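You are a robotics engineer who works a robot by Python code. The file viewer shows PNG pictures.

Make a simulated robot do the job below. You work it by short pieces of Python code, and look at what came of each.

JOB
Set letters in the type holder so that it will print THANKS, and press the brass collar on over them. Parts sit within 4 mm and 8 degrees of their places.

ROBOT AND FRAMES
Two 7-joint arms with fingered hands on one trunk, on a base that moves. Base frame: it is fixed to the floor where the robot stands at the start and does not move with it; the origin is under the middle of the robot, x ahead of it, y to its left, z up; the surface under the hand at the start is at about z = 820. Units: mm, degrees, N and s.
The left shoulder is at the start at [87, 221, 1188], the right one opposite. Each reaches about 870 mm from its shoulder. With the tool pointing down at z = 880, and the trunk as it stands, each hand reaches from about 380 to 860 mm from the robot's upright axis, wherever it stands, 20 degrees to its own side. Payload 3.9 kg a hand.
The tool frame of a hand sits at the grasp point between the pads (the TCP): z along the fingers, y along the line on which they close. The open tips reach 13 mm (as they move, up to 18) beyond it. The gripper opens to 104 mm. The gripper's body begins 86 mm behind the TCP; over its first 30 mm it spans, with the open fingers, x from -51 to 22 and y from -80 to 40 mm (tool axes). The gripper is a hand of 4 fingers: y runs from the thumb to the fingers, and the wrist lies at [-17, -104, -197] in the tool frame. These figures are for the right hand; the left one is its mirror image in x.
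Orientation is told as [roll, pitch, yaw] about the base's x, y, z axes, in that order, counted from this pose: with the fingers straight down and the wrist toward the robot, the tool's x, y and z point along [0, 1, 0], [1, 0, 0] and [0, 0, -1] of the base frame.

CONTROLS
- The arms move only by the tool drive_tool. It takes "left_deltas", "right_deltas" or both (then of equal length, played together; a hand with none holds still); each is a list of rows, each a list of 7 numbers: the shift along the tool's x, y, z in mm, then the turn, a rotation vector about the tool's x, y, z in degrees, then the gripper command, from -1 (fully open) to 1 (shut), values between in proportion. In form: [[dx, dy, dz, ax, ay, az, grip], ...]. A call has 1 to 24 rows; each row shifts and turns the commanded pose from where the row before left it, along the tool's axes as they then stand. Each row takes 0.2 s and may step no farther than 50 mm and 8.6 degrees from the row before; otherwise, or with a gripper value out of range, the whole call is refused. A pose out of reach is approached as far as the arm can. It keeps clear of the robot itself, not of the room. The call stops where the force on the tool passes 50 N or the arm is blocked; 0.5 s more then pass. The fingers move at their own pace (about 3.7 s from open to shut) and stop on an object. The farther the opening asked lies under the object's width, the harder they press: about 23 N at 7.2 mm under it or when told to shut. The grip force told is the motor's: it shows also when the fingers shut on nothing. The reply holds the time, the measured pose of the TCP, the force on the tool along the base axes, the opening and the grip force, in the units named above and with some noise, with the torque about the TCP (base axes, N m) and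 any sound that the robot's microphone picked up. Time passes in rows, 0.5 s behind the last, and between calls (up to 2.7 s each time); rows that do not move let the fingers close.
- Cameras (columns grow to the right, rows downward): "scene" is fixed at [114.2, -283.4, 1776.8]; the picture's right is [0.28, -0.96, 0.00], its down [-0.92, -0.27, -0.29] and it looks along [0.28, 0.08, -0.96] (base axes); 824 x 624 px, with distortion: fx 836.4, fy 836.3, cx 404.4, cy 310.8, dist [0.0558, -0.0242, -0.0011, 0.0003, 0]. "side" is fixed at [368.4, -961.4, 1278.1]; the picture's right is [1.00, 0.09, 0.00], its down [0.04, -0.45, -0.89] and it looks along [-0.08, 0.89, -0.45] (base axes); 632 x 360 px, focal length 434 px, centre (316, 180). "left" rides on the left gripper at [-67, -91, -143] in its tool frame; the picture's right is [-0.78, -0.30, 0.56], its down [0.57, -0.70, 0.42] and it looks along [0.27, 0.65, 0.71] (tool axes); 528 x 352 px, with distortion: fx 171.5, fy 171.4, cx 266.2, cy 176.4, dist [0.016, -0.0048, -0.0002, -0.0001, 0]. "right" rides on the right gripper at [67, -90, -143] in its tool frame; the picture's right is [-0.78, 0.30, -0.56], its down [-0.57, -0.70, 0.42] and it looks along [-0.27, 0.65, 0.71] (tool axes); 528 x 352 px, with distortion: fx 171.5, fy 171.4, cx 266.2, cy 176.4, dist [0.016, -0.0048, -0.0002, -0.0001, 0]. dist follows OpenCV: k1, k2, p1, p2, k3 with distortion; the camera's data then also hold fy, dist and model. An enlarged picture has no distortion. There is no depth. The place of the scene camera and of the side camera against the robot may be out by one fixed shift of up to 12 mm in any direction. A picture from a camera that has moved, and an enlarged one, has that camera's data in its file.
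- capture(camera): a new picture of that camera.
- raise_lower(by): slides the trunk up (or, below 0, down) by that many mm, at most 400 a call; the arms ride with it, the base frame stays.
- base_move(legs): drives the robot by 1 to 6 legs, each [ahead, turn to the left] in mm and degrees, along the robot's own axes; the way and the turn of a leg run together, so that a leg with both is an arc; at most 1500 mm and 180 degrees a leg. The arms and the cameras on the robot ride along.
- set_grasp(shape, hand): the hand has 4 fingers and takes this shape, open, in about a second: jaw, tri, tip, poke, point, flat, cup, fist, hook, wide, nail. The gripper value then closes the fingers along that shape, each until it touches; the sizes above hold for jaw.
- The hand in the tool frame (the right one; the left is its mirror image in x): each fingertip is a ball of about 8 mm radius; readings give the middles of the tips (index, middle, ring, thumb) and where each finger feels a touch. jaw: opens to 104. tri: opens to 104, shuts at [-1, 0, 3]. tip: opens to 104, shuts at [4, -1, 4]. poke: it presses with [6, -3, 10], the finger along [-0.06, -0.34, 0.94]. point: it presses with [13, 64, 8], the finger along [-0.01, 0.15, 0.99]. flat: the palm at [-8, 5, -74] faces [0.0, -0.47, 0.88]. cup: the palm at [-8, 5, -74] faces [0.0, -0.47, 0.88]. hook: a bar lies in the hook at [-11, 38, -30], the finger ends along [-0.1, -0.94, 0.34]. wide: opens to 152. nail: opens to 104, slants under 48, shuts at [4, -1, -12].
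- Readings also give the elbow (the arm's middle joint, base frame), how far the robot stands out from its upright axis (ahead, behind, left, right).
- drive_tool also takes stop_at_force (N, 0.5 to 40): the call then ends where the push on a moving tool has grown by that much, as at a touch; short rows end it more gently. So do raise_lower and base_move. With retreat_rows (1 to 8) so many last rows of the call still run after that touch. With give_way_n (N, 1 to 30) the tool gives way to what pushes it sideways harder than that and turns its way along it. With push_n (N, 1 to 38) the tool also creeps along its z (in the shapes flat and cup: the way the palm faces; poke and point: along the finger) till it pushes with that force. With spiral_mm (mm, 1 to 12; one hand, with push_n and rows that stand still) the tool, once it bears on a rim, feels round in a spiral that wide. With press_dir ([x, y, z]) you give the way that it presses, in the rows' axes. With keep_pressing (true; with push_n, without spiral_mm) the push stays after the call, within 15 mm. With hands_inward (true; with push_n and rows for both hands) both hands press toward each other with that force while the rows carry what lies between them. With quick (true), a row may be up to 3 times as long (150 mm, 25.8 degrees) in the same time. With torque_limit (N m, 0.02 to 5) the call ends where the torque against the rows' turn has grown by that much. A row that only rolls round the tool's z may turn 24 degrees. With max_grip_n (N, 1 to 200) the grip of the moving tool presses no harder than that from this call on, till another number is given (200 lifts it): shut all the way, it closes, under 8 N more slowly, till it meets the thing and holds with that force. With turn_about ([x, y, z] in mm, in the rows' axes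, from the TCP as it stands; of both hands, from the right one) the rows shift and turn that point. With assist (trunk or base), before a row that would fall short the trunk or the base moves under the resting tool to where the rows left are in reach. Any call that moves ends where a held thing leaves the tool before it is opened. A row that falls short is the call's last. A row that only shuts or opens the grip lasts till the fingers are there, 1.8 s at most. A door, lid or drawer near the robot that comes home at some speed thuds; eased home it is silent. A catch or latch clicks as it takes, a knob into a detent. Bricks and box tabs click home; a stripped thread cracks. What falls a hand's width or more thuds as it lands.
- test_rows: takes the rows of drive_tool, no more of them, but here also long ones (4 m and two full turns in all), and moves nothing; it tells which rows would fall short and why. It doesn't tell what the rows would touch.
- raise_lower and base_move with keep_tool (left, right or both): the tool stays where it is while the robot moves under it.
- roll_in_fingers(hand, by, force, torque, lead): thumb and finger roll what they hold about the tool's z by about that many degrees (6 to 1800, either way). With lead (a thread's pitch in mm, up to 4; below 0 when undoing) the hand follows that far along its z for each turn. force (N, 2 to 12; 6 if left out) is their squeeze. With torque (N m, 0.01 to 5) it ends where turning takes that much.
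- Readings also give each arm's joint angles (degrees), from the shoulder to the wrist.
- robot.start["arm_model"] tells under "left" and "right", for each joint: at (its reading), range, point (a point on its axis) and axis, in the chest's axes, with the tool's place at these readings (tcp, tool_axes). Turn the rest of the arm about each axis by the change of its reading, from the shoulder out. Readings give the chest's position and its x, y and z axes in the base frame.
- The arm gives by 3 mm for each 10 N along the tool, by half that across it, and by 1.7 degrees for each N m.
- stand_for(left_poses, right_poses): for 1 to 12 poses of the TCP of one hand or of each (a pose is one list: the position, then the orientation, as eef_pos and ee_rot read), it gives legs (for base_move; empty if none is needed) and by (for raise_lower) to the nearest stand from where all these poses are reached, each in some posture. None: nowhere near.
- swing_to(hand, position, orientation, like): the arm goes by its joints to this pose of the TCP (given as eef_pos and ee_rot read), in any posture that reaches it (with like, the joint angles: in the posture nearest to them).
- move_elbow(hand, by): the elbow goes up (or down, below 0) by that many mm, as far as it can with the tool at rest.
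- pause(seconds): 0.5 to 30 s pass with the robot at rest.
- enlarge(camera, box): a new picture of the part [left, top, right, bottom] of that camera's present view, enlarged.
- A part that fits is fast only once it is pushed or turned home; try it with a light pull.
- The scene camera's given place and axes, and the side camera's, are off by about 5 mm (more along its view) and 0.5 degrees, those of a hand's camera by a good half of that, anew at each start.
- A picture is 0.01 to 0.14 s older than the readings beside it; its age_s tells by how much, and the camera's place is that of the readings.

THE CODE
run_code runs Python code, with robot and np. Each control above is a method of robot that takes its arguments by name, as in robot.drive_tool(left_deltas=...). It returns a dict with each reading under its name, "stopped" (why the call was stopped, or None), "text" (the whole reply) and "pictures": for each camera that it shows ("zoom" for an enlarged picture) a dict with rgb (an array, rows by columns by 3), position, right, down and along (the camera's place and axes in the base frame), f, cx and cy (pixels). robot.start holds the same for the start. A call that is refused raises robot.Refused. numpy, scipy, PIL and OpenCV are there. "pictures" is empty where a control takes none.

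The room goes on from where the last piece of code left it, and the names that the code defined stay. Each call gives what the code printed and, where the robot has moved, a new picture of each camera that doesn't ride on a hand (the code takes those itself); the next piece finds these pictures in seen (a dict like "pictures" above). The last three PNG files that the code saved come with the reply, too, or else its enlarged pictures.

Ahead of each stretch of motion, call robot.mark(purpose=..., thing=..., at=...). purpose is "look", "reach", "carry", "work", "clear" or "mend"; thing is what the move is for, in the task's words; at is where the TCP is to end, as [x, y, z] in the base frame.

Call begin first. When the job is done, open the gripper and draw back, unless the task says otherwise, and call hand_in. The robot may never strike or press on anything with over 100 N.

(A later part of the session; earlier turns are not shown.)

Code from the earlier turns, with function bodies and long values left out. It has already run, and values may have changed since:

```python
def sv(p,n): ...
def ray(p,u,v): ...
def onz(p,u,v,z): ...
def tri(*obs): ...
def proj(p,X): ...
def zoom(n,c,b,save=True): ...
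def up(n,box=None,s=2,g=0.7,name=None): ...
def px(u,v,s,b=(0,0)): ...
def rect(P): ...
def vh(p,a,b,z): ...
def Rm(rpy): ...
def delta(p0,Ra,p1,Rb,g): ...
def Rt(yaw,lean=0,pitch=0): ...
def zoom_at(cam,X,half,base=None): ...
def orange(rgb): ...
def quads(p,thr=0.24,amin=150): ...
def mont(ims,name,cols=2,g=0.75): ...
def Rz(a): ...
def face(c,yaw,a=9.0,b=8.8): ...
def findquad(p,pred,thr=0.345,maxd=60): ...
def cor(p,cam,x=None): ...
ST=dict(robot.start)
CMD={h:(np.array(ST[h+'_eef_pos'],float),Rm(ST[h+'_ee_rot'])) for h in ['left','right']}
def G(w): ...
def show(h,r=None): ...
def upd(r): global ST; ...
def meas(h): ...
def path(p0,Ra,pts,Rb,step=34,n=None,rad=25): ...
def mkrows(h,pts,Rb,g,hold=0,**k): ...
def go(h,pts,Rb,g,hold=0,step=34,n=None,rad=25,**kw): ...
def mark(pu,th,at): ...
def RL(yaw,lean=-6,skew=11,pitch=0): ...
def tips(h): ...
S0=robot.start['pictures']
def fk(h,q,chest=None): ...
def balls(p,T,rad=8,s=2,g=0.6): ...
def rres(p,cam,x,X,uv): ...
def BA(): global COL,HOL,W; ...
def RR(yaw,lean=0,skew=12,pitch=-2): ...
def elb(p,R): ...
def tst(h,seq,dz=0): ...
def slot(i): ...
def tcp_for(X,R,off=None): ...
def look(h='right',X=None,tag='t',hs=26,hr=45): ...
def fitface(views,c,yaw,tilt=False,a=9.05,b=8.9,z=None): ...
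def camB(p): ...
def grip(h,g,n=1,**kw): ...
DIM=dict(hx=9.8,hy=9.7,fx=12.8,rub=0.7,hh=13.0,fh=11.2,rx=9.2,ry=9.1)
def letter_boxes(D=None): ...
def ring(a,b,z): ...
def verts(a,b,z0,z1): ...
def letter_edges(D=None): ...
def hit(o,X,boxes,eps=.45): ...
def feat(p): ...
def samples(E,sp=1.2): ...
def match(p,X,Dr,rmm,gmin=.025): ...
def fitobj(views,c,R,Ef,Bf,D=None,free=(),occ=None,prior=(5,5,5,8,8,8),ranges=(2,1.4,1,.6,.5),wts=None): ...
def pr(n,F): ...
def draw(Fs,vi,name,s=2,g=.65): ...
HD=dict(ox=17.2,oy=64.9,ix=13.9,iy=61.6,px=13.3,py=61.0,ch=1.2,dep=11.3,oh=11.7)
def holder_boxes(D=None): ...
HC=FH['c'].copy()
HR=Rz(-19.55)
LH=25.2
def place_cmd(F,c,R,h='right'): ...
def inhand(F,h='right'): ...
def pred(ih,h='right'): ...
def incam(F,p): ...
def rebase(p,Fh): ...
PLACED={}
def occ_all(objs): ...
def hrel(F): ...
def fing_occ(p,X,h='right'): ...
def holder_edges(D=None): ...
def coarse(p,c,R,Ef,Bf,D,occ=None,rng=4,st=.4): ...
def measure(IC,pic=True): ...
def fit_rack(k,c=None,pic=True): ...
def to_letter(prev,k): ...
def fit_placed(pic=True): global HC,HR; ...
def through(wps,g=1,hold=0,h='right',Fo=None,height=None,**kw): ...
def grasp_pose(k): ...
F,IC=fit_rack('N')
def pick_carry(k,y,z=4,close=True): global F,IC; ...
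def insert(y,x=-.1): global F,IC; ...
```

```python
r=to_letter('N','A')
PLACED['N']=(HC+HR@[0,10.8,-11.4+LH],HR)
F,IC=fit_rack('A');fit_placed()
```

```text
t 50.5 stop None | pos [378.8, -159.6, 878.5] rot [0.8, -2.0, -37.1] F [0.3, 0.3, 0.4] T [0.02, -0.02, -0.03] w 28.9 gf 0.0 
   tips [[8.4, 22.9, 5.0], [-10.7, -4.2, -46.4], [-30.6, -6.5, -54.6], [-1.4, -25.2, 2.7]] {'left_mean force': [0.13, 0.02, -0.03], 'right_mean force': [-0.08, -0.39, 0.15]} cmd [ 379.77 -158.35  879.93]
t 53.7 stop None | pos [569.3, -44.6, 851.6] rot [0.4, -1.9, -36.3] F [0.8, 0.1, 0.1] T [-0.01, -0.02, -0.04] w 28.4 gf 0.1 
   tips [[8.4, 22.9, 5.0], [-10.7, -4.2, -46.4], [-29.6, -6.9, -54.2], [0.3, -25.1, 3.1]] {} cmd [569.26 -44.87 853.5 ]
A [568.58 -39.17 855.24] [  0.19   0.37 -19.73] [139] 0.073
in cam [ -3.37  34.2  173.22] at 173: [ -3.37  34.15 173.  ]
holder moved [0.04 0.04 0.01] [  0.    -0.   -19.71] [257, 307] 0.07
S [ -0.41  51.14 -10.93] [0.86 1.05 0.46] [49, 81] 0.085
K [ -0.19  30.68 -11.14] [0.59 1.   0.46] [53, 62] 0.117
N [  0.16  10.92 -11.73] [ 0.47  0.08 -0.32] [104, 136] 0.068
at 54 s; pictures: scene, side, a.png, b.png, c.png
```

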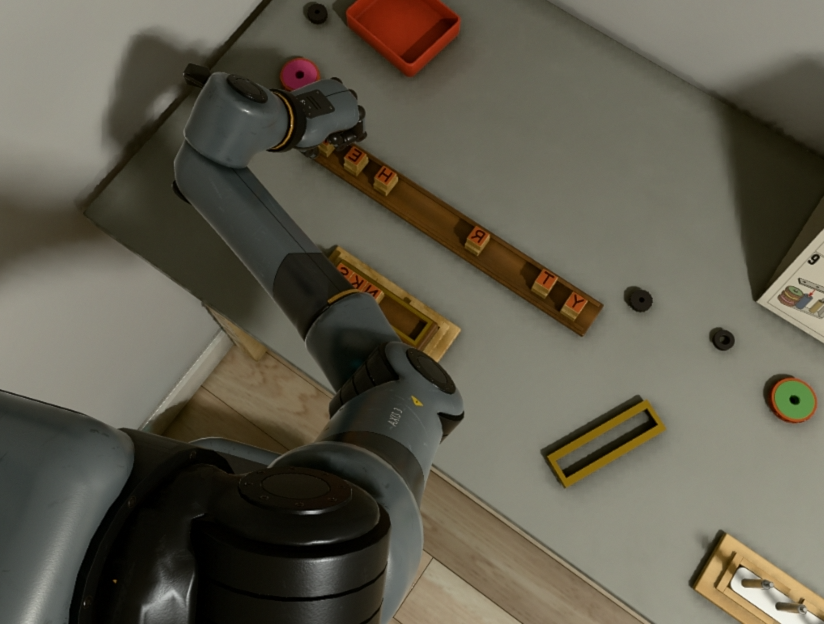

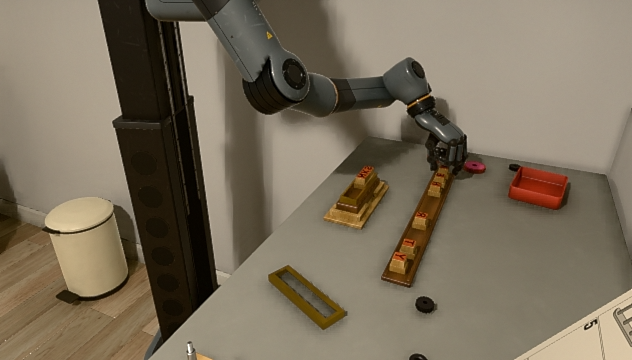

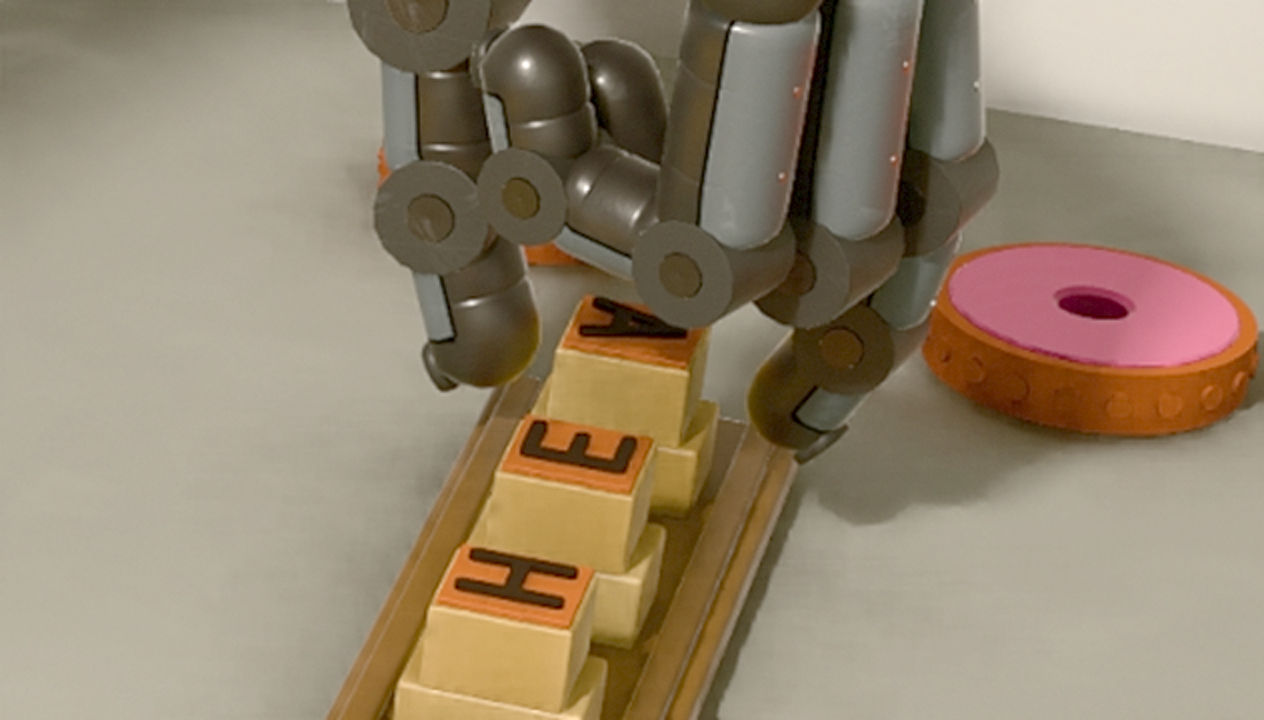

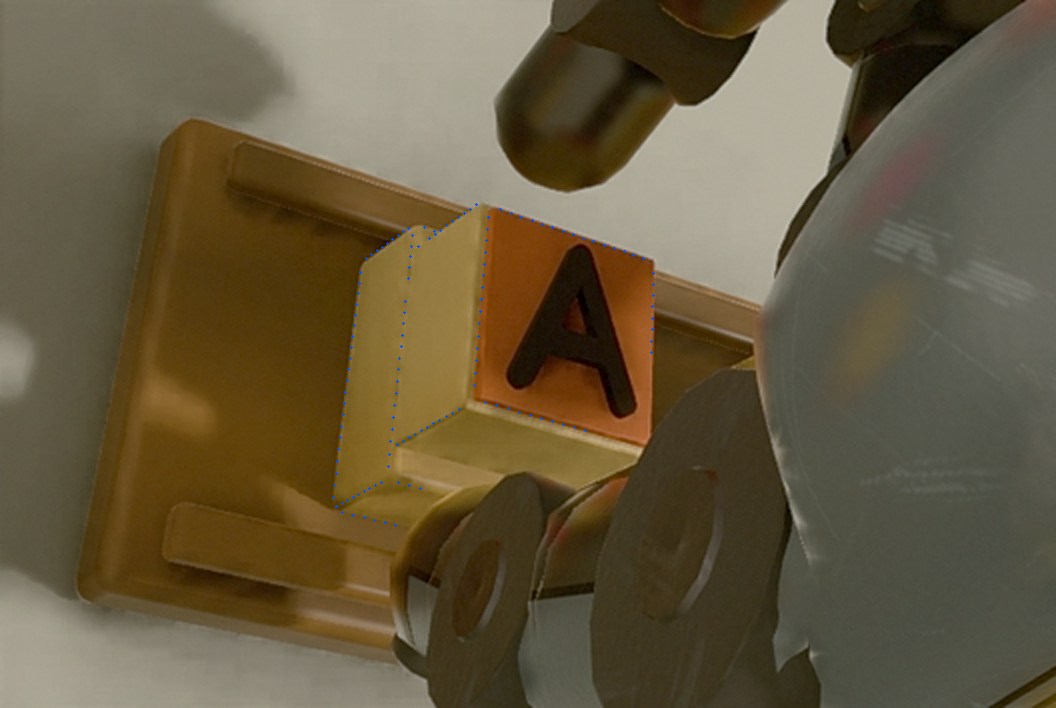

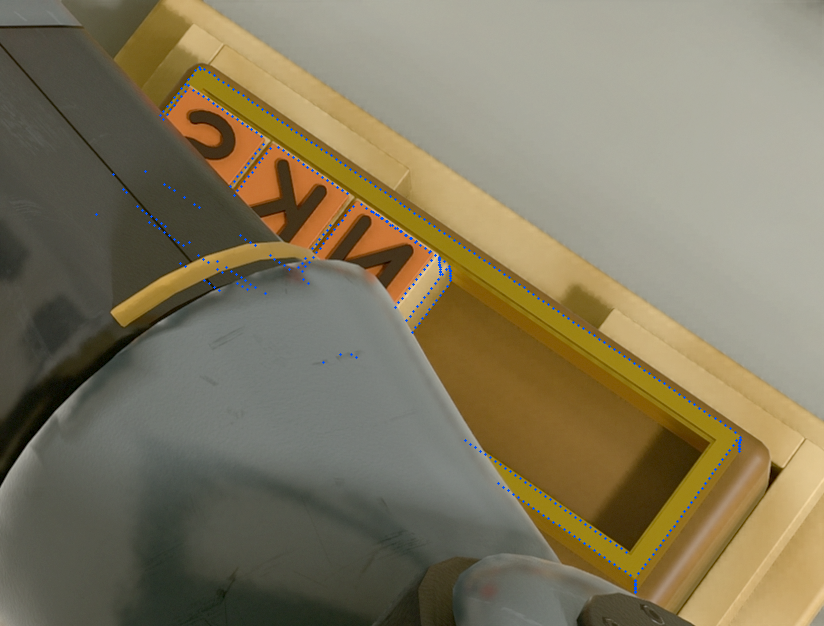

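```python
def hp_edges(D=None):
    E=[holder_edges(D)]
    for c,R in PLACED.values(): E.append(np.array(ring(9.35,9.35,-.35))+HR.T@(c-HC))
    return np.concatenate(E)
def hp_boxes(D=None):
    B=holder_boxes(D)
    for c,R in PLACED.values():
        o=HR.T@(c-HC);B=B+[(np.array(lo)+o,np.array(hi)+o) for lo,hi in letter_boxes()]
    return B
def measure(IC,pic=True):
    base=cor(robot.capture(camera='right')['pictures']['right'],'right');B=camB(base);c=base['position']+B@IC[0];R=B@IC[1]
    cs=cor(zoom_at('side',c-[0,0,20],28,cor(S0['side'],'side')),'side');cr=cor(zoom_at('right',c-[0,0,12],30,base),'right');cw=cor(zoom_at('right',(c-[0,0,20]+HC+HR@[0,40,0])/2,70,base),'right')
    c=coarse(cr,c,R,letter_edges,letter_boxes,DIM,fing_occ,rng=1.8,st=.3);ic0=B.T@(c-base['position'])
    oh=occ_all([(c,R)])
    Fh=fitobj([cw],coarse(cw,HC+[1,-1,-1],HR,hp_edges,hp_boxes,HD,oh),HR,hp_edges,hp_boxes,HD,occ=oh,prior=(1,1,1,.1,.1,.1),ranges=(1,.6,.5))
    print('holder seen by hand cam',HR.T@(Fh['c']-HC),Fh['e'],Fh['n'],Fh['med'])
    cr=rebase(cr,Fh);B=camB(cr);c=cr['position']+B@ic0;R=B@IC[1]
    oc=lambda p,X:fing_occ(p,X)|hit(HR.T@(p['position']-HC),(X-HC)@HR,hp_boxes(),eps=-.3)
    c2=coarse(cs,c,R,letter_edges,letter_boxes,DIM,oc,rng=3,st=.3)
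    c,e=tri((cs,*proj(cs,c2)[0]),(cr,*proj(cr,c)[0]))
    F=fitobj([cs,cr],c,R,letter_edges,letter_boxes,DIM,occ=oc,ranges=(1.3,1.1,.9,.6,.5));print('letter foot in holder',*hrel(F),F['n'],F['med'],'gap',round(e[0]*2,2),'moved in hand',incam(F,cr)[0]-IC[0])
    for v in [cs,cr]: print('   single',*hrel(fitobj([v],F['c'],F['R'],letter_edges,letter_boxes,DIM,occ=oc,prior=(.5,.5,.5,8,8,8),ranges=(.8,.5))))
    if pic: draw([F],0,'a');draw([F],1,'b');draw([Fh],0,'c')
    return F,incam(F,cr)
def pick_carry(k,y,z=4,close=True):
    global F,IC
    r=grip('right',1,max_grip_n=10) if close else ST
    if not(12<r['right_width']<22.5 and r['right_finger_force']>6): print('odd grip');return
    F,IC=fit_rack(k)
    if abs(F['e'][:2]).max()>6 or F['med']>.17: print('odd pose');return
    Fn=dict(c=W[k][0]+[0,-1,.8],R=Rz(W[k][1]+.3))
    p1,R1=place_cmd(Fn,HC+HR@[0,y,z+LH],HR);p0=CMD['right'][0];zt=p1[2]-z+max(32,z+16)
    mark('carry','letter '+k,p1-[0,0,z+11])
    r=go('right',[[p0[0],p0[1],zt],[p1[0],p1[1],zt],p1],R1,1,hold=2,step=28,rad=22)
    F,IC=measure(IC)
pick_carry('A',-13.5,3.5)
```

```text
t 55.0 stop None | pos [569.1, -45.0, 851.8] rot [0.5, -1.9, -36.2] F [-0.2, -0.9, 0.5] T [-0.05, -0.02, 0.02] w 14.4 gf 10.5 
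   tips [[8.1, 13.5, 4.0], [-10.8, -3.4, -50.7], [-30.2, -7.2, -59.2], [-3.0, -15.8, 1.5]] {'left_mean force': [-0.01, 0.04, -0.04], 'right_mean force': [0.05, -0.14, 0.13], 'right_touch': [[6.4, 7.8, 4.2], None, None, [0.4, -11.0, 2.7]]} cmd [569.26 -44.87 853.5 ]
A [569.1  -40.6  856.38] [  0.1    0.41 -15.27] [137] 0.089
in cam [ -2.29  33.16 173.55] at 173: [ -2.29  33.06 173.  ]
t 58.9 stop None | pos [370.3, -184.6, 894.0] rot [0.7, -1.9, -37.1] F [1.0, 0.1, -0.3] T [0.04, 0.01, 0.02] w 14.2 gf 10.0 
   tips [[8.1, 13.5, 4.0], [-10.8, -2.3, -57.1], [-30.8, -3.8, -65.6], [-1.0, -17.0, 2.9]] {'left_mean force': [-0.45, -0.21, 0.12], 'right_mean force': [0.42, 0.18, -0.25], 'right_touch': [[5.6, 7.8, 3.4], None, None, [0.9, -11.1, 3.6]]} cmd [ 372.   -182.91  894.35]
holder seen by hand cam [0.99 0.1  0.09] [ -0.08   0.11 -19.78] [482] 0.189
letter foot in holder [ -0.36 -14.54   4.97] [ 0.8  -0.7   1.21] [110, 130] 0.08 gap 0.42 moved in hand [-0.87  0.57  2.29]
   single [ -0.17 -14.55   5.02] [ 0.86 -0.93  0.35]
   single [ -0.78 -14.32   5.42] [ 0.8  -0.18  1.04]
at 59 s; pictures: scene, side, a.png, b.png, c.png
```

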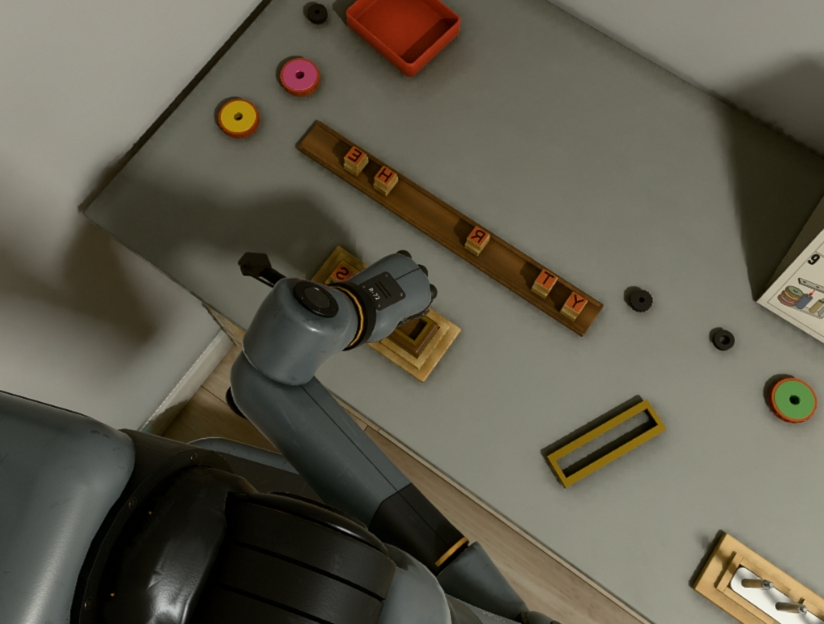

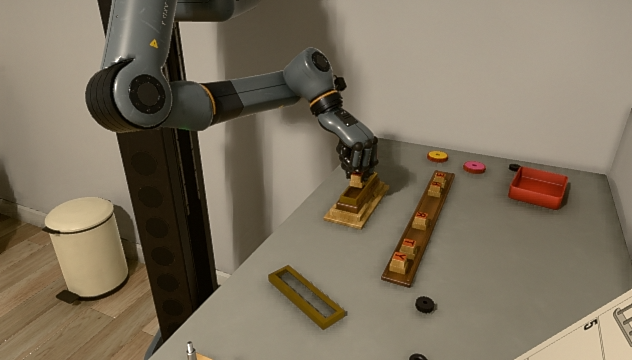

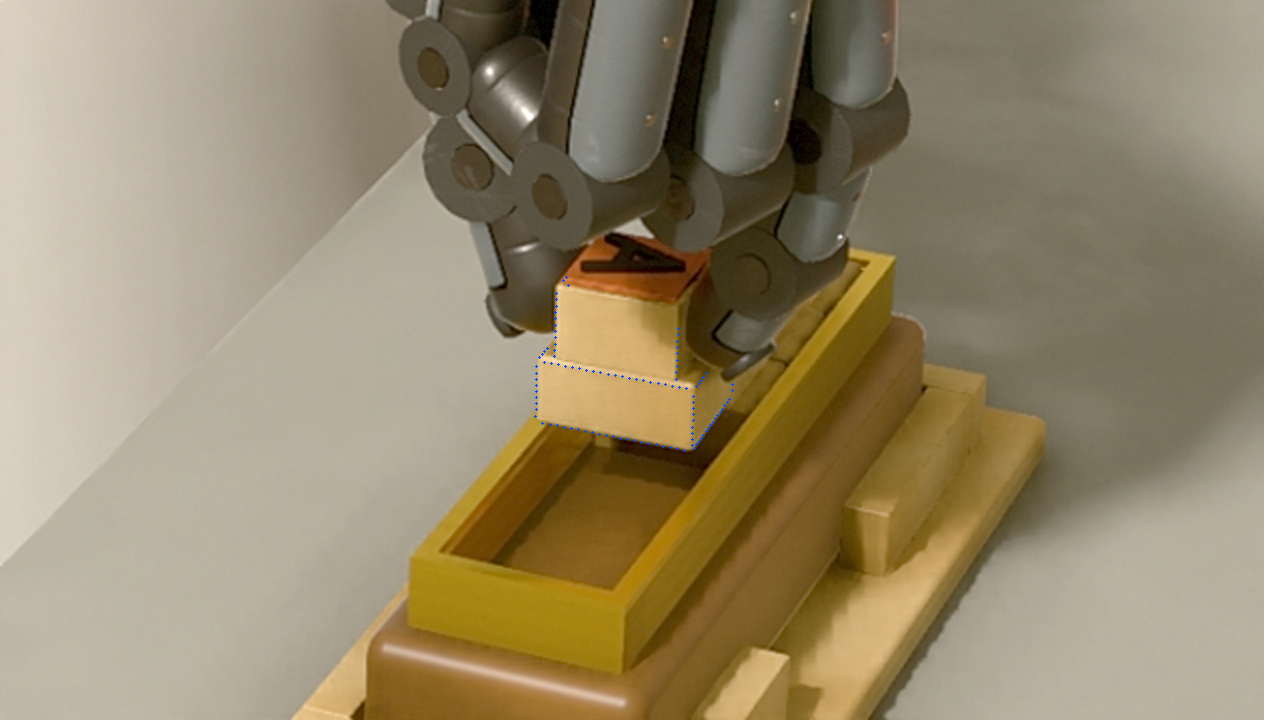

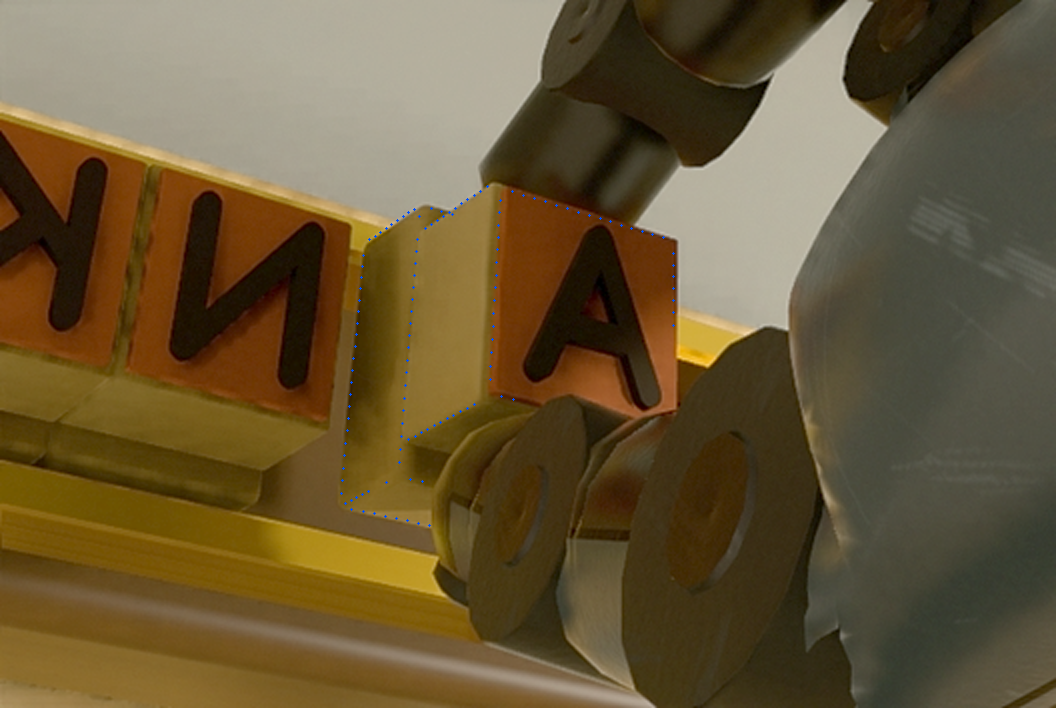

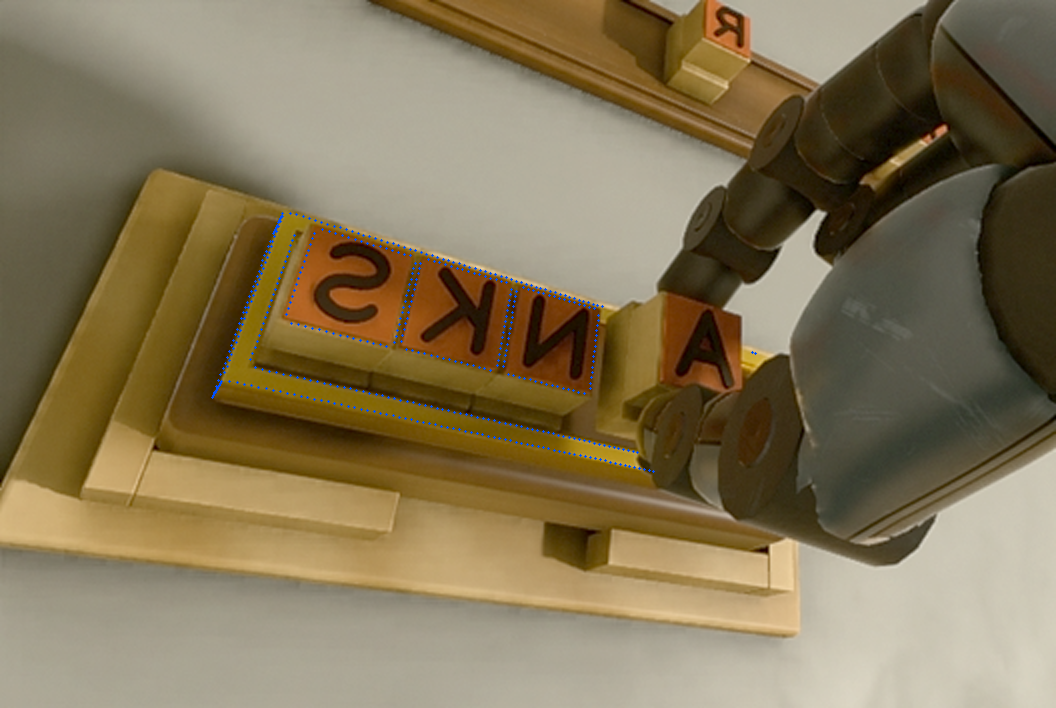

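```python
insert(-9.2)
```

```text
t 61.4 stop stopped in row 8 (right hand): the force on the tool changed by as much as was asked; the commanded pose now lies on the row's line, as far along as the tool got | pos [373.0, -178.6, 878.1] rot [-0.4, -1.8, -38.1] F [-1.1, -1.2, 1.6] T [0.02, -0.03, 0.01] w 14.1 gf 10.1 
   tips [[8.1, 13.5, 4.0], [-10.8, -2.3, -57.1], [-30.8, -3.8, -65.6], [-1.0, -17.0, 2.9]] {'right_touch': [[7.6, 9.0, 4.5], None, None, [1.1, -11.6, 3.6]]} cmd [ 373.  -178.6  878.1]
holder seen by hand cam [ 1.64 -0.55 -1.27] [ -0.07   0.16 -19.75] [456] 0.125
letter foot in holder [ 0.44 -9.66 -9.82] [-0.23 -0.73 -0.43] [80, 41] 0.076 gap 0.0 moved in hand [ 0.35 -0.05 -0.18]
   single [ 0.03 -9.18 -9.82] [ 1.04 -0.21  0.69]
   single [ 0.49 -9.67 -9.74] [-0.42 -0.71 -0.93]
at 61 s; pictures: scene, side, a.png, b.png, c.png
```

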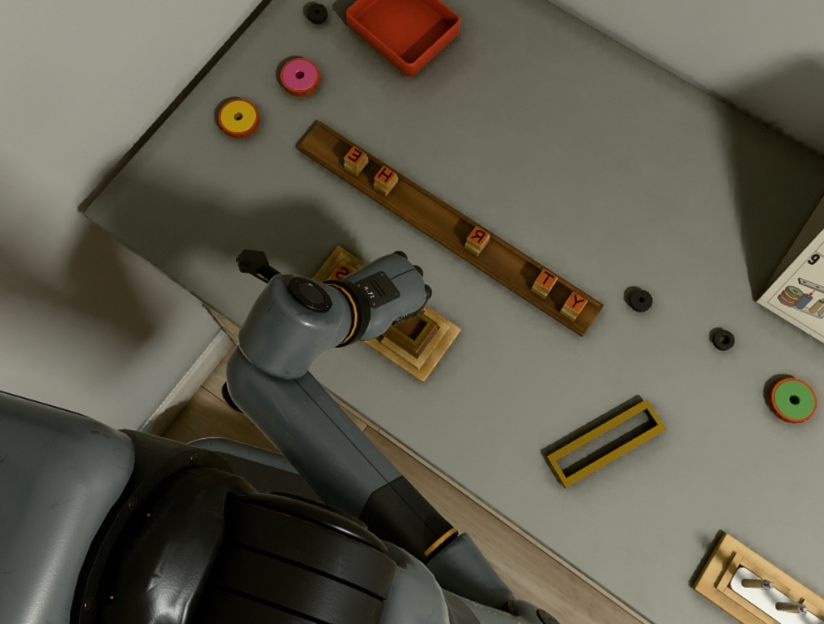

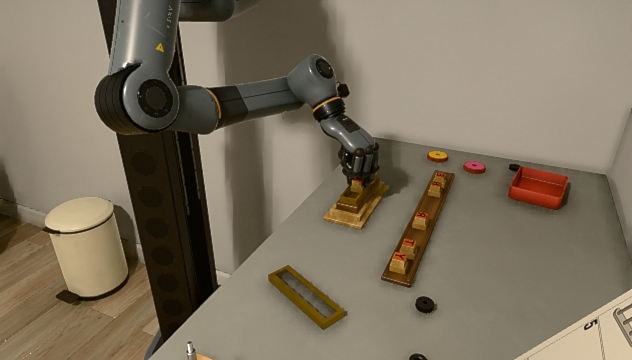

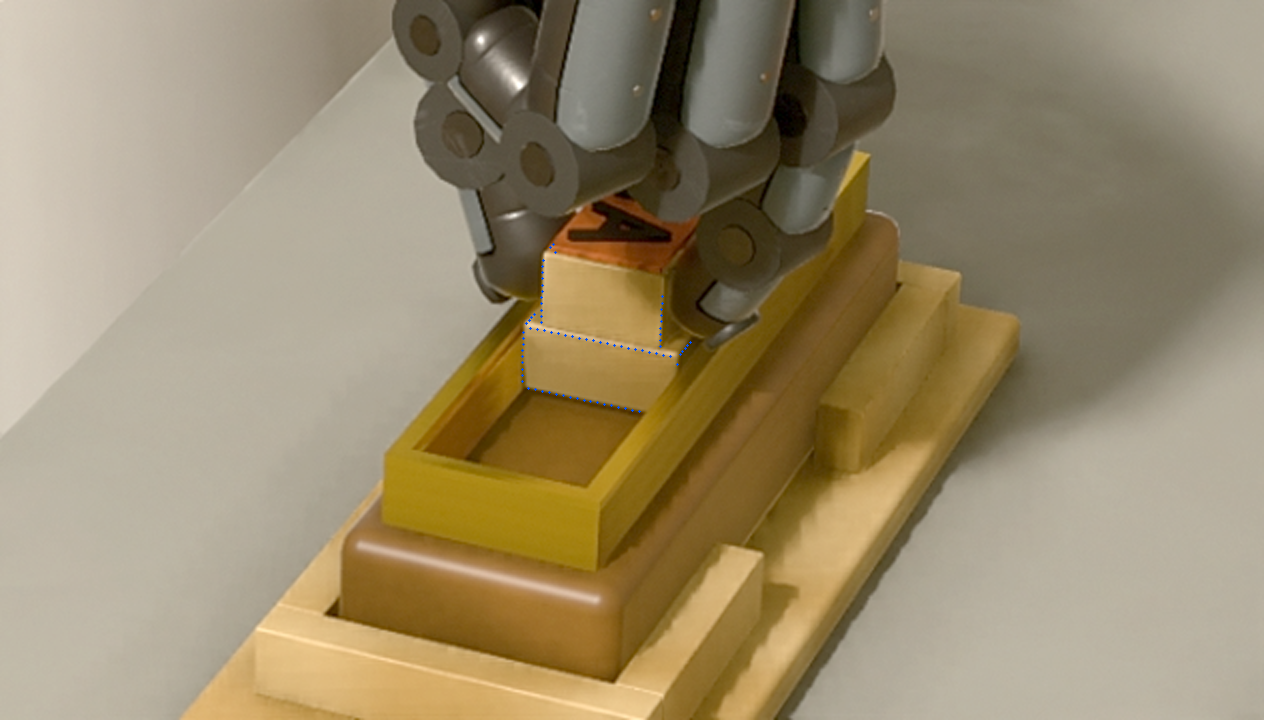

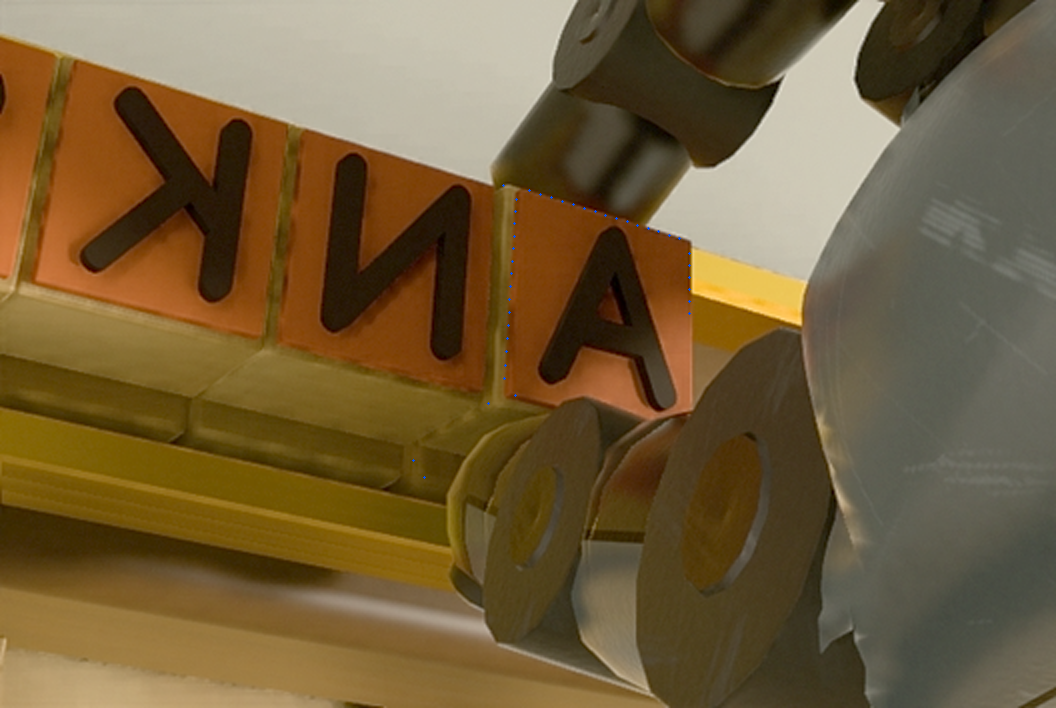

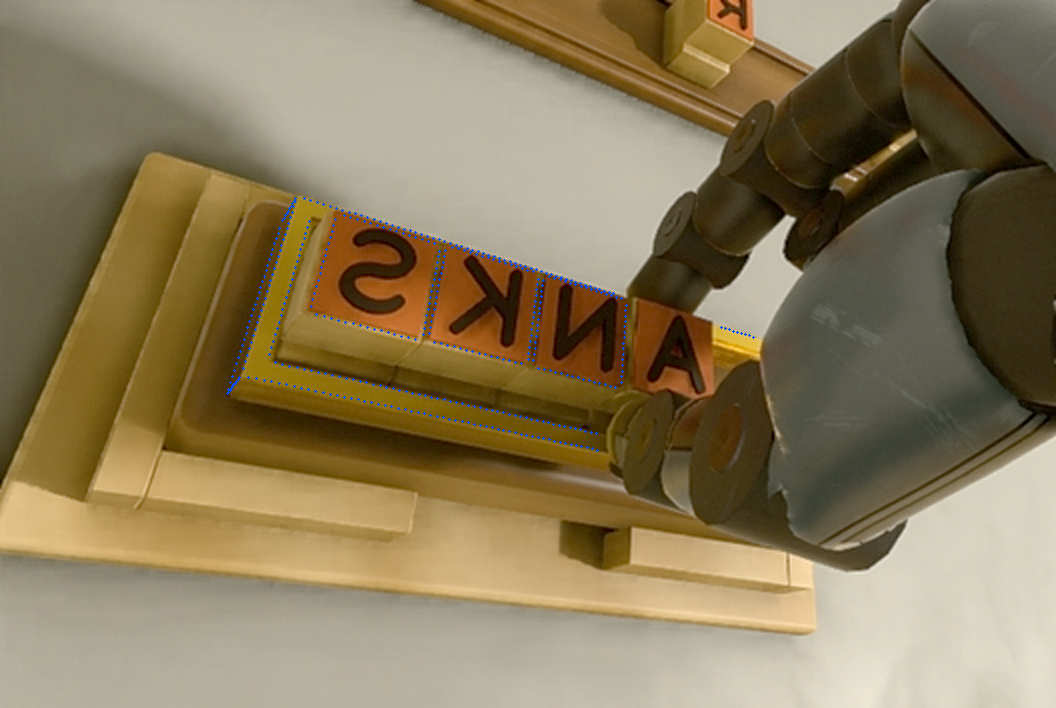

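```python
def probe_cmd(h='right',n=8):
    p,R=CMD[h];T=np.array(ST[h+'_fingertips']);rng=np.random.default_rng(0);E=[]
    for i in range(n):
        d=rng.uniform(-1.5,1.5,3)
        r=robot.test_rows(**{h+'_deltas':[[*map(float,d),0,0,0,0]]});X=np.array(r[h+' fingertips at the last pose, as now bent (base frame)'])
        E.append((X-(p+R@d+T@R.T)).mean(0))
    return np.mean(E,0)
e=probe_cmd();print('cmd offset',e)
CMD['right']=(CMD['right'][0]+np.array([.8,.4,.6]),CMD['right'][1])
r=to_letter('A','H');print('cmd offset',probe_cmd())
PLACED['A']=(HC+HR@[0,-9.2,-11.4+LH],HR)
F,IC=fit_rack('H');fit_placed()
```

```text
cmd offset [-0.33  1.33 -0.33]
t 62.9 stop None | pos [372.7, -177.2, 877.9] rot [-0.4, -1.8, -38.1] F [0.4, 0.1, 0.3] T [0.03, 0.02, 0.0] w 33.5 gf 0.0 
   tips [[9.1, 23.1, 3.4], [-11.0, -2.6, -46.5], [-30.1, -7.4, -54.9], [0.1, -24.7, 2.8]] {'left_mean force': [-0.13, 0.17, -0.03], 'right_mean force': [-0.42, -0.55, 1.19]} cmd [ 373.8 -178.2  878.7]
t 65.5 stop None | pos [538.7, -131.1, 853.3] rot [0.7, -1.5, -36.2] F [0.0, 0.0, -0.5] T [0.0, 0.03, 0.02] w 33.5 gf 0.0 
   tips [[9.1, 23.1, 3.4], [-10.9, -4.0, -46.8], [-30.1, -6.7, -54.4], [0.1, -24.7, 2.8]] {} cmd [ 538.48 -131.41  853.5 ]
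cmd offset [-1.13  0.34 -1.42]
H [ 538.02 -126.69  856.58] [  0.37   0.42 -18.85] [140] 0.073
in cam [ -3.92  34.43 174.63] at 173: [ -3.88  34.11 173.  ]
holder moved [-0.06 -0.05  0.03] [  0.     0.   -19.69] [158, 273] 0.043
S [ -0.15  50.76 -10.7 ] [0.61 0.95 1.01] [4, 85] 0.057
K [  0.56  30.9  -10.31] [ 1.51  0.39 -0.77] [6, 90] 0.093
N [  0.01   9.27 -10.69] [-0.95  0.97  0.59] [27, 82] 0.116
A [ -0.37  -9.09 -11.58] [ 0.91 -0.14 -0.14] [103, 153] 0.114
at 65 s; pictures: scene, side, a.png, b.png, c.png
```

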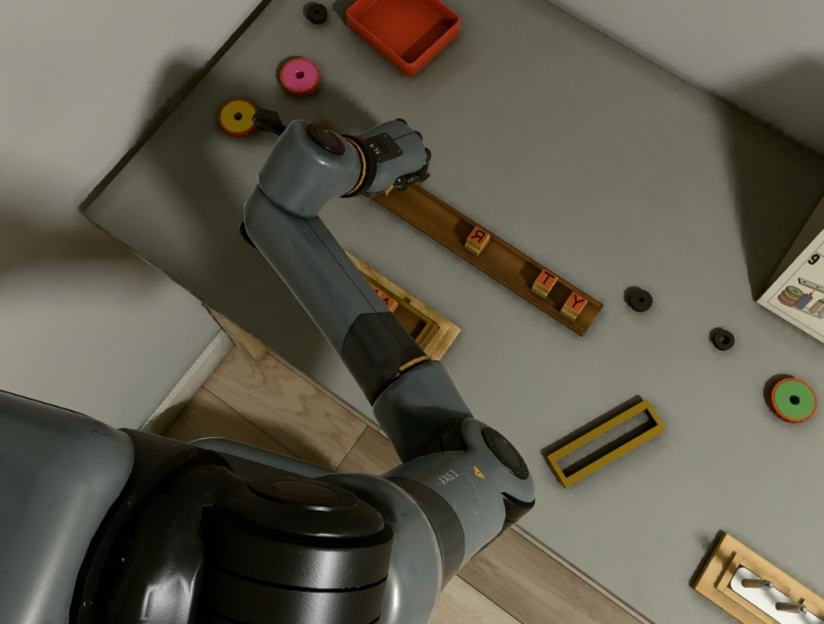

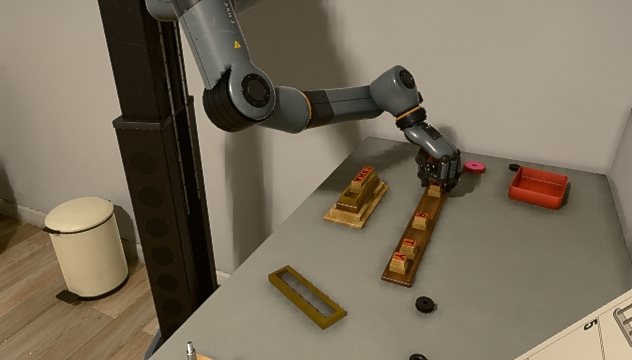

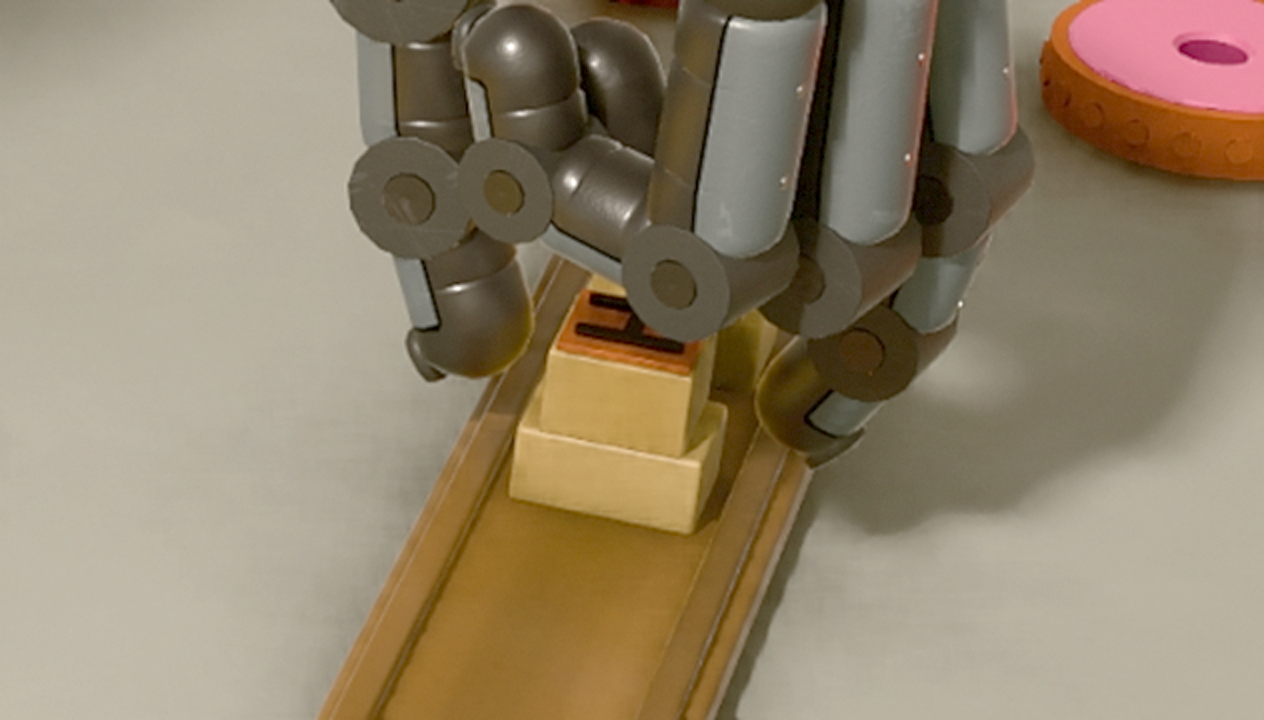

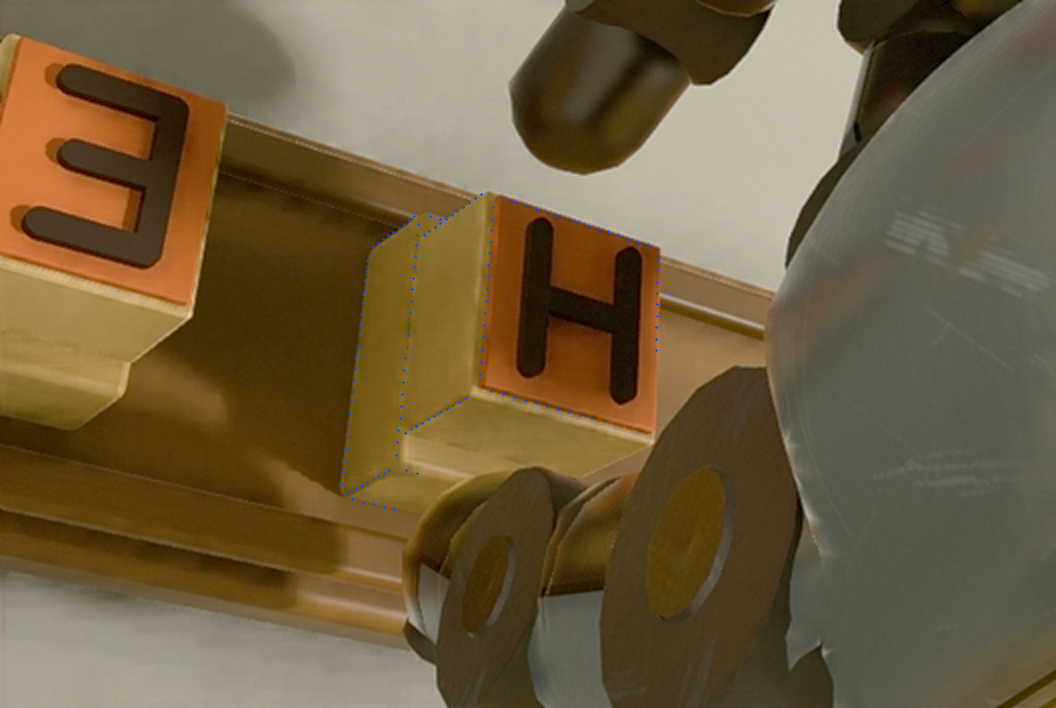

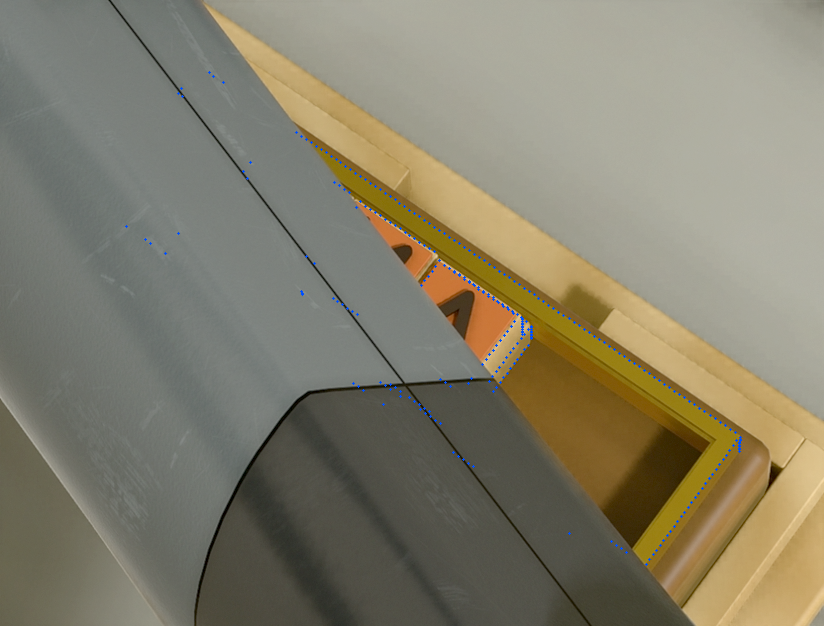

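```python
pick_carry('H',-33.3,3.0)
```

```text
t 67.2 stop None | pos [538.6, -131.3, 853.4] rot [0.7, -1.5, -36.2] F [0.1, 0.3, 0.4] T [-0.01, -0.01, 0.02] w 15.4 gf 9.6 
   tips [[8.2, 14.2, 3.9], [-10.9, -4.3, -51.5], [-30.1, -7.2, -59.9], [-0.5, -16.2, 3.6]] {'left_mean force': [-0.07, -0.05, -0.13], 'right_mean force': [-0.06, 0.04, 0.17], 'right_touch': [[6.3, 8.0, 3.9], None, None, [1.4, -9.7, 2.4]]} cmd [ 538.48 -131.41  853.5 ]
H [ 539.26 -127.96  857.21] [  0.2    0.64 -16.29] [130] 0.073
in cam [ -3.1   33.06 175.44] at 173: [ -3.06  32.6  173.  ]
t 70.6 stop None | pos [363.7, -199.3, 891.9] rot [0.6, -1.4, -37.2] F [0.7, 0.2, 1.0] T [-0.01, -0.01, 0.0] w 15.1 gf 10.1 
   tips [[8.2, 14.2, 3.9], [-11.3, -3.4, -57.0], [-30.7, -5.3, -63.8], [-0.1, -15.9, 1.9]] {'left_mean force': [0.07, -0.62, 0.19], 'right_mean force': [0.38, 0.03, -0.2], 'right_touch': [[6.1, 9.6, 4.4], None, None, [1.6, -9.9, 3.4]]} cmd [ 365.27 -201.58  893.85]
holder seen by hand cam [0.9  0.59 0.46] [ -0.02   0.06 -19.72] [548] 0.198
letter foot in holder [ -0.71 -32.63   3.03] [-0.62  1.42  1.19] [112, 109] 0.071 gap 0.1 moved in hand [-0.5   0.22  1.26]
   single [ -0.36 -33.72   3.31] [-3.28  0.62  1.37]
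   single [ -1.09 -32.34   3.36] [-0.3   2.08  1.13]
at 71 s; pictures: scene, side, a.png, b.png, c.png
```

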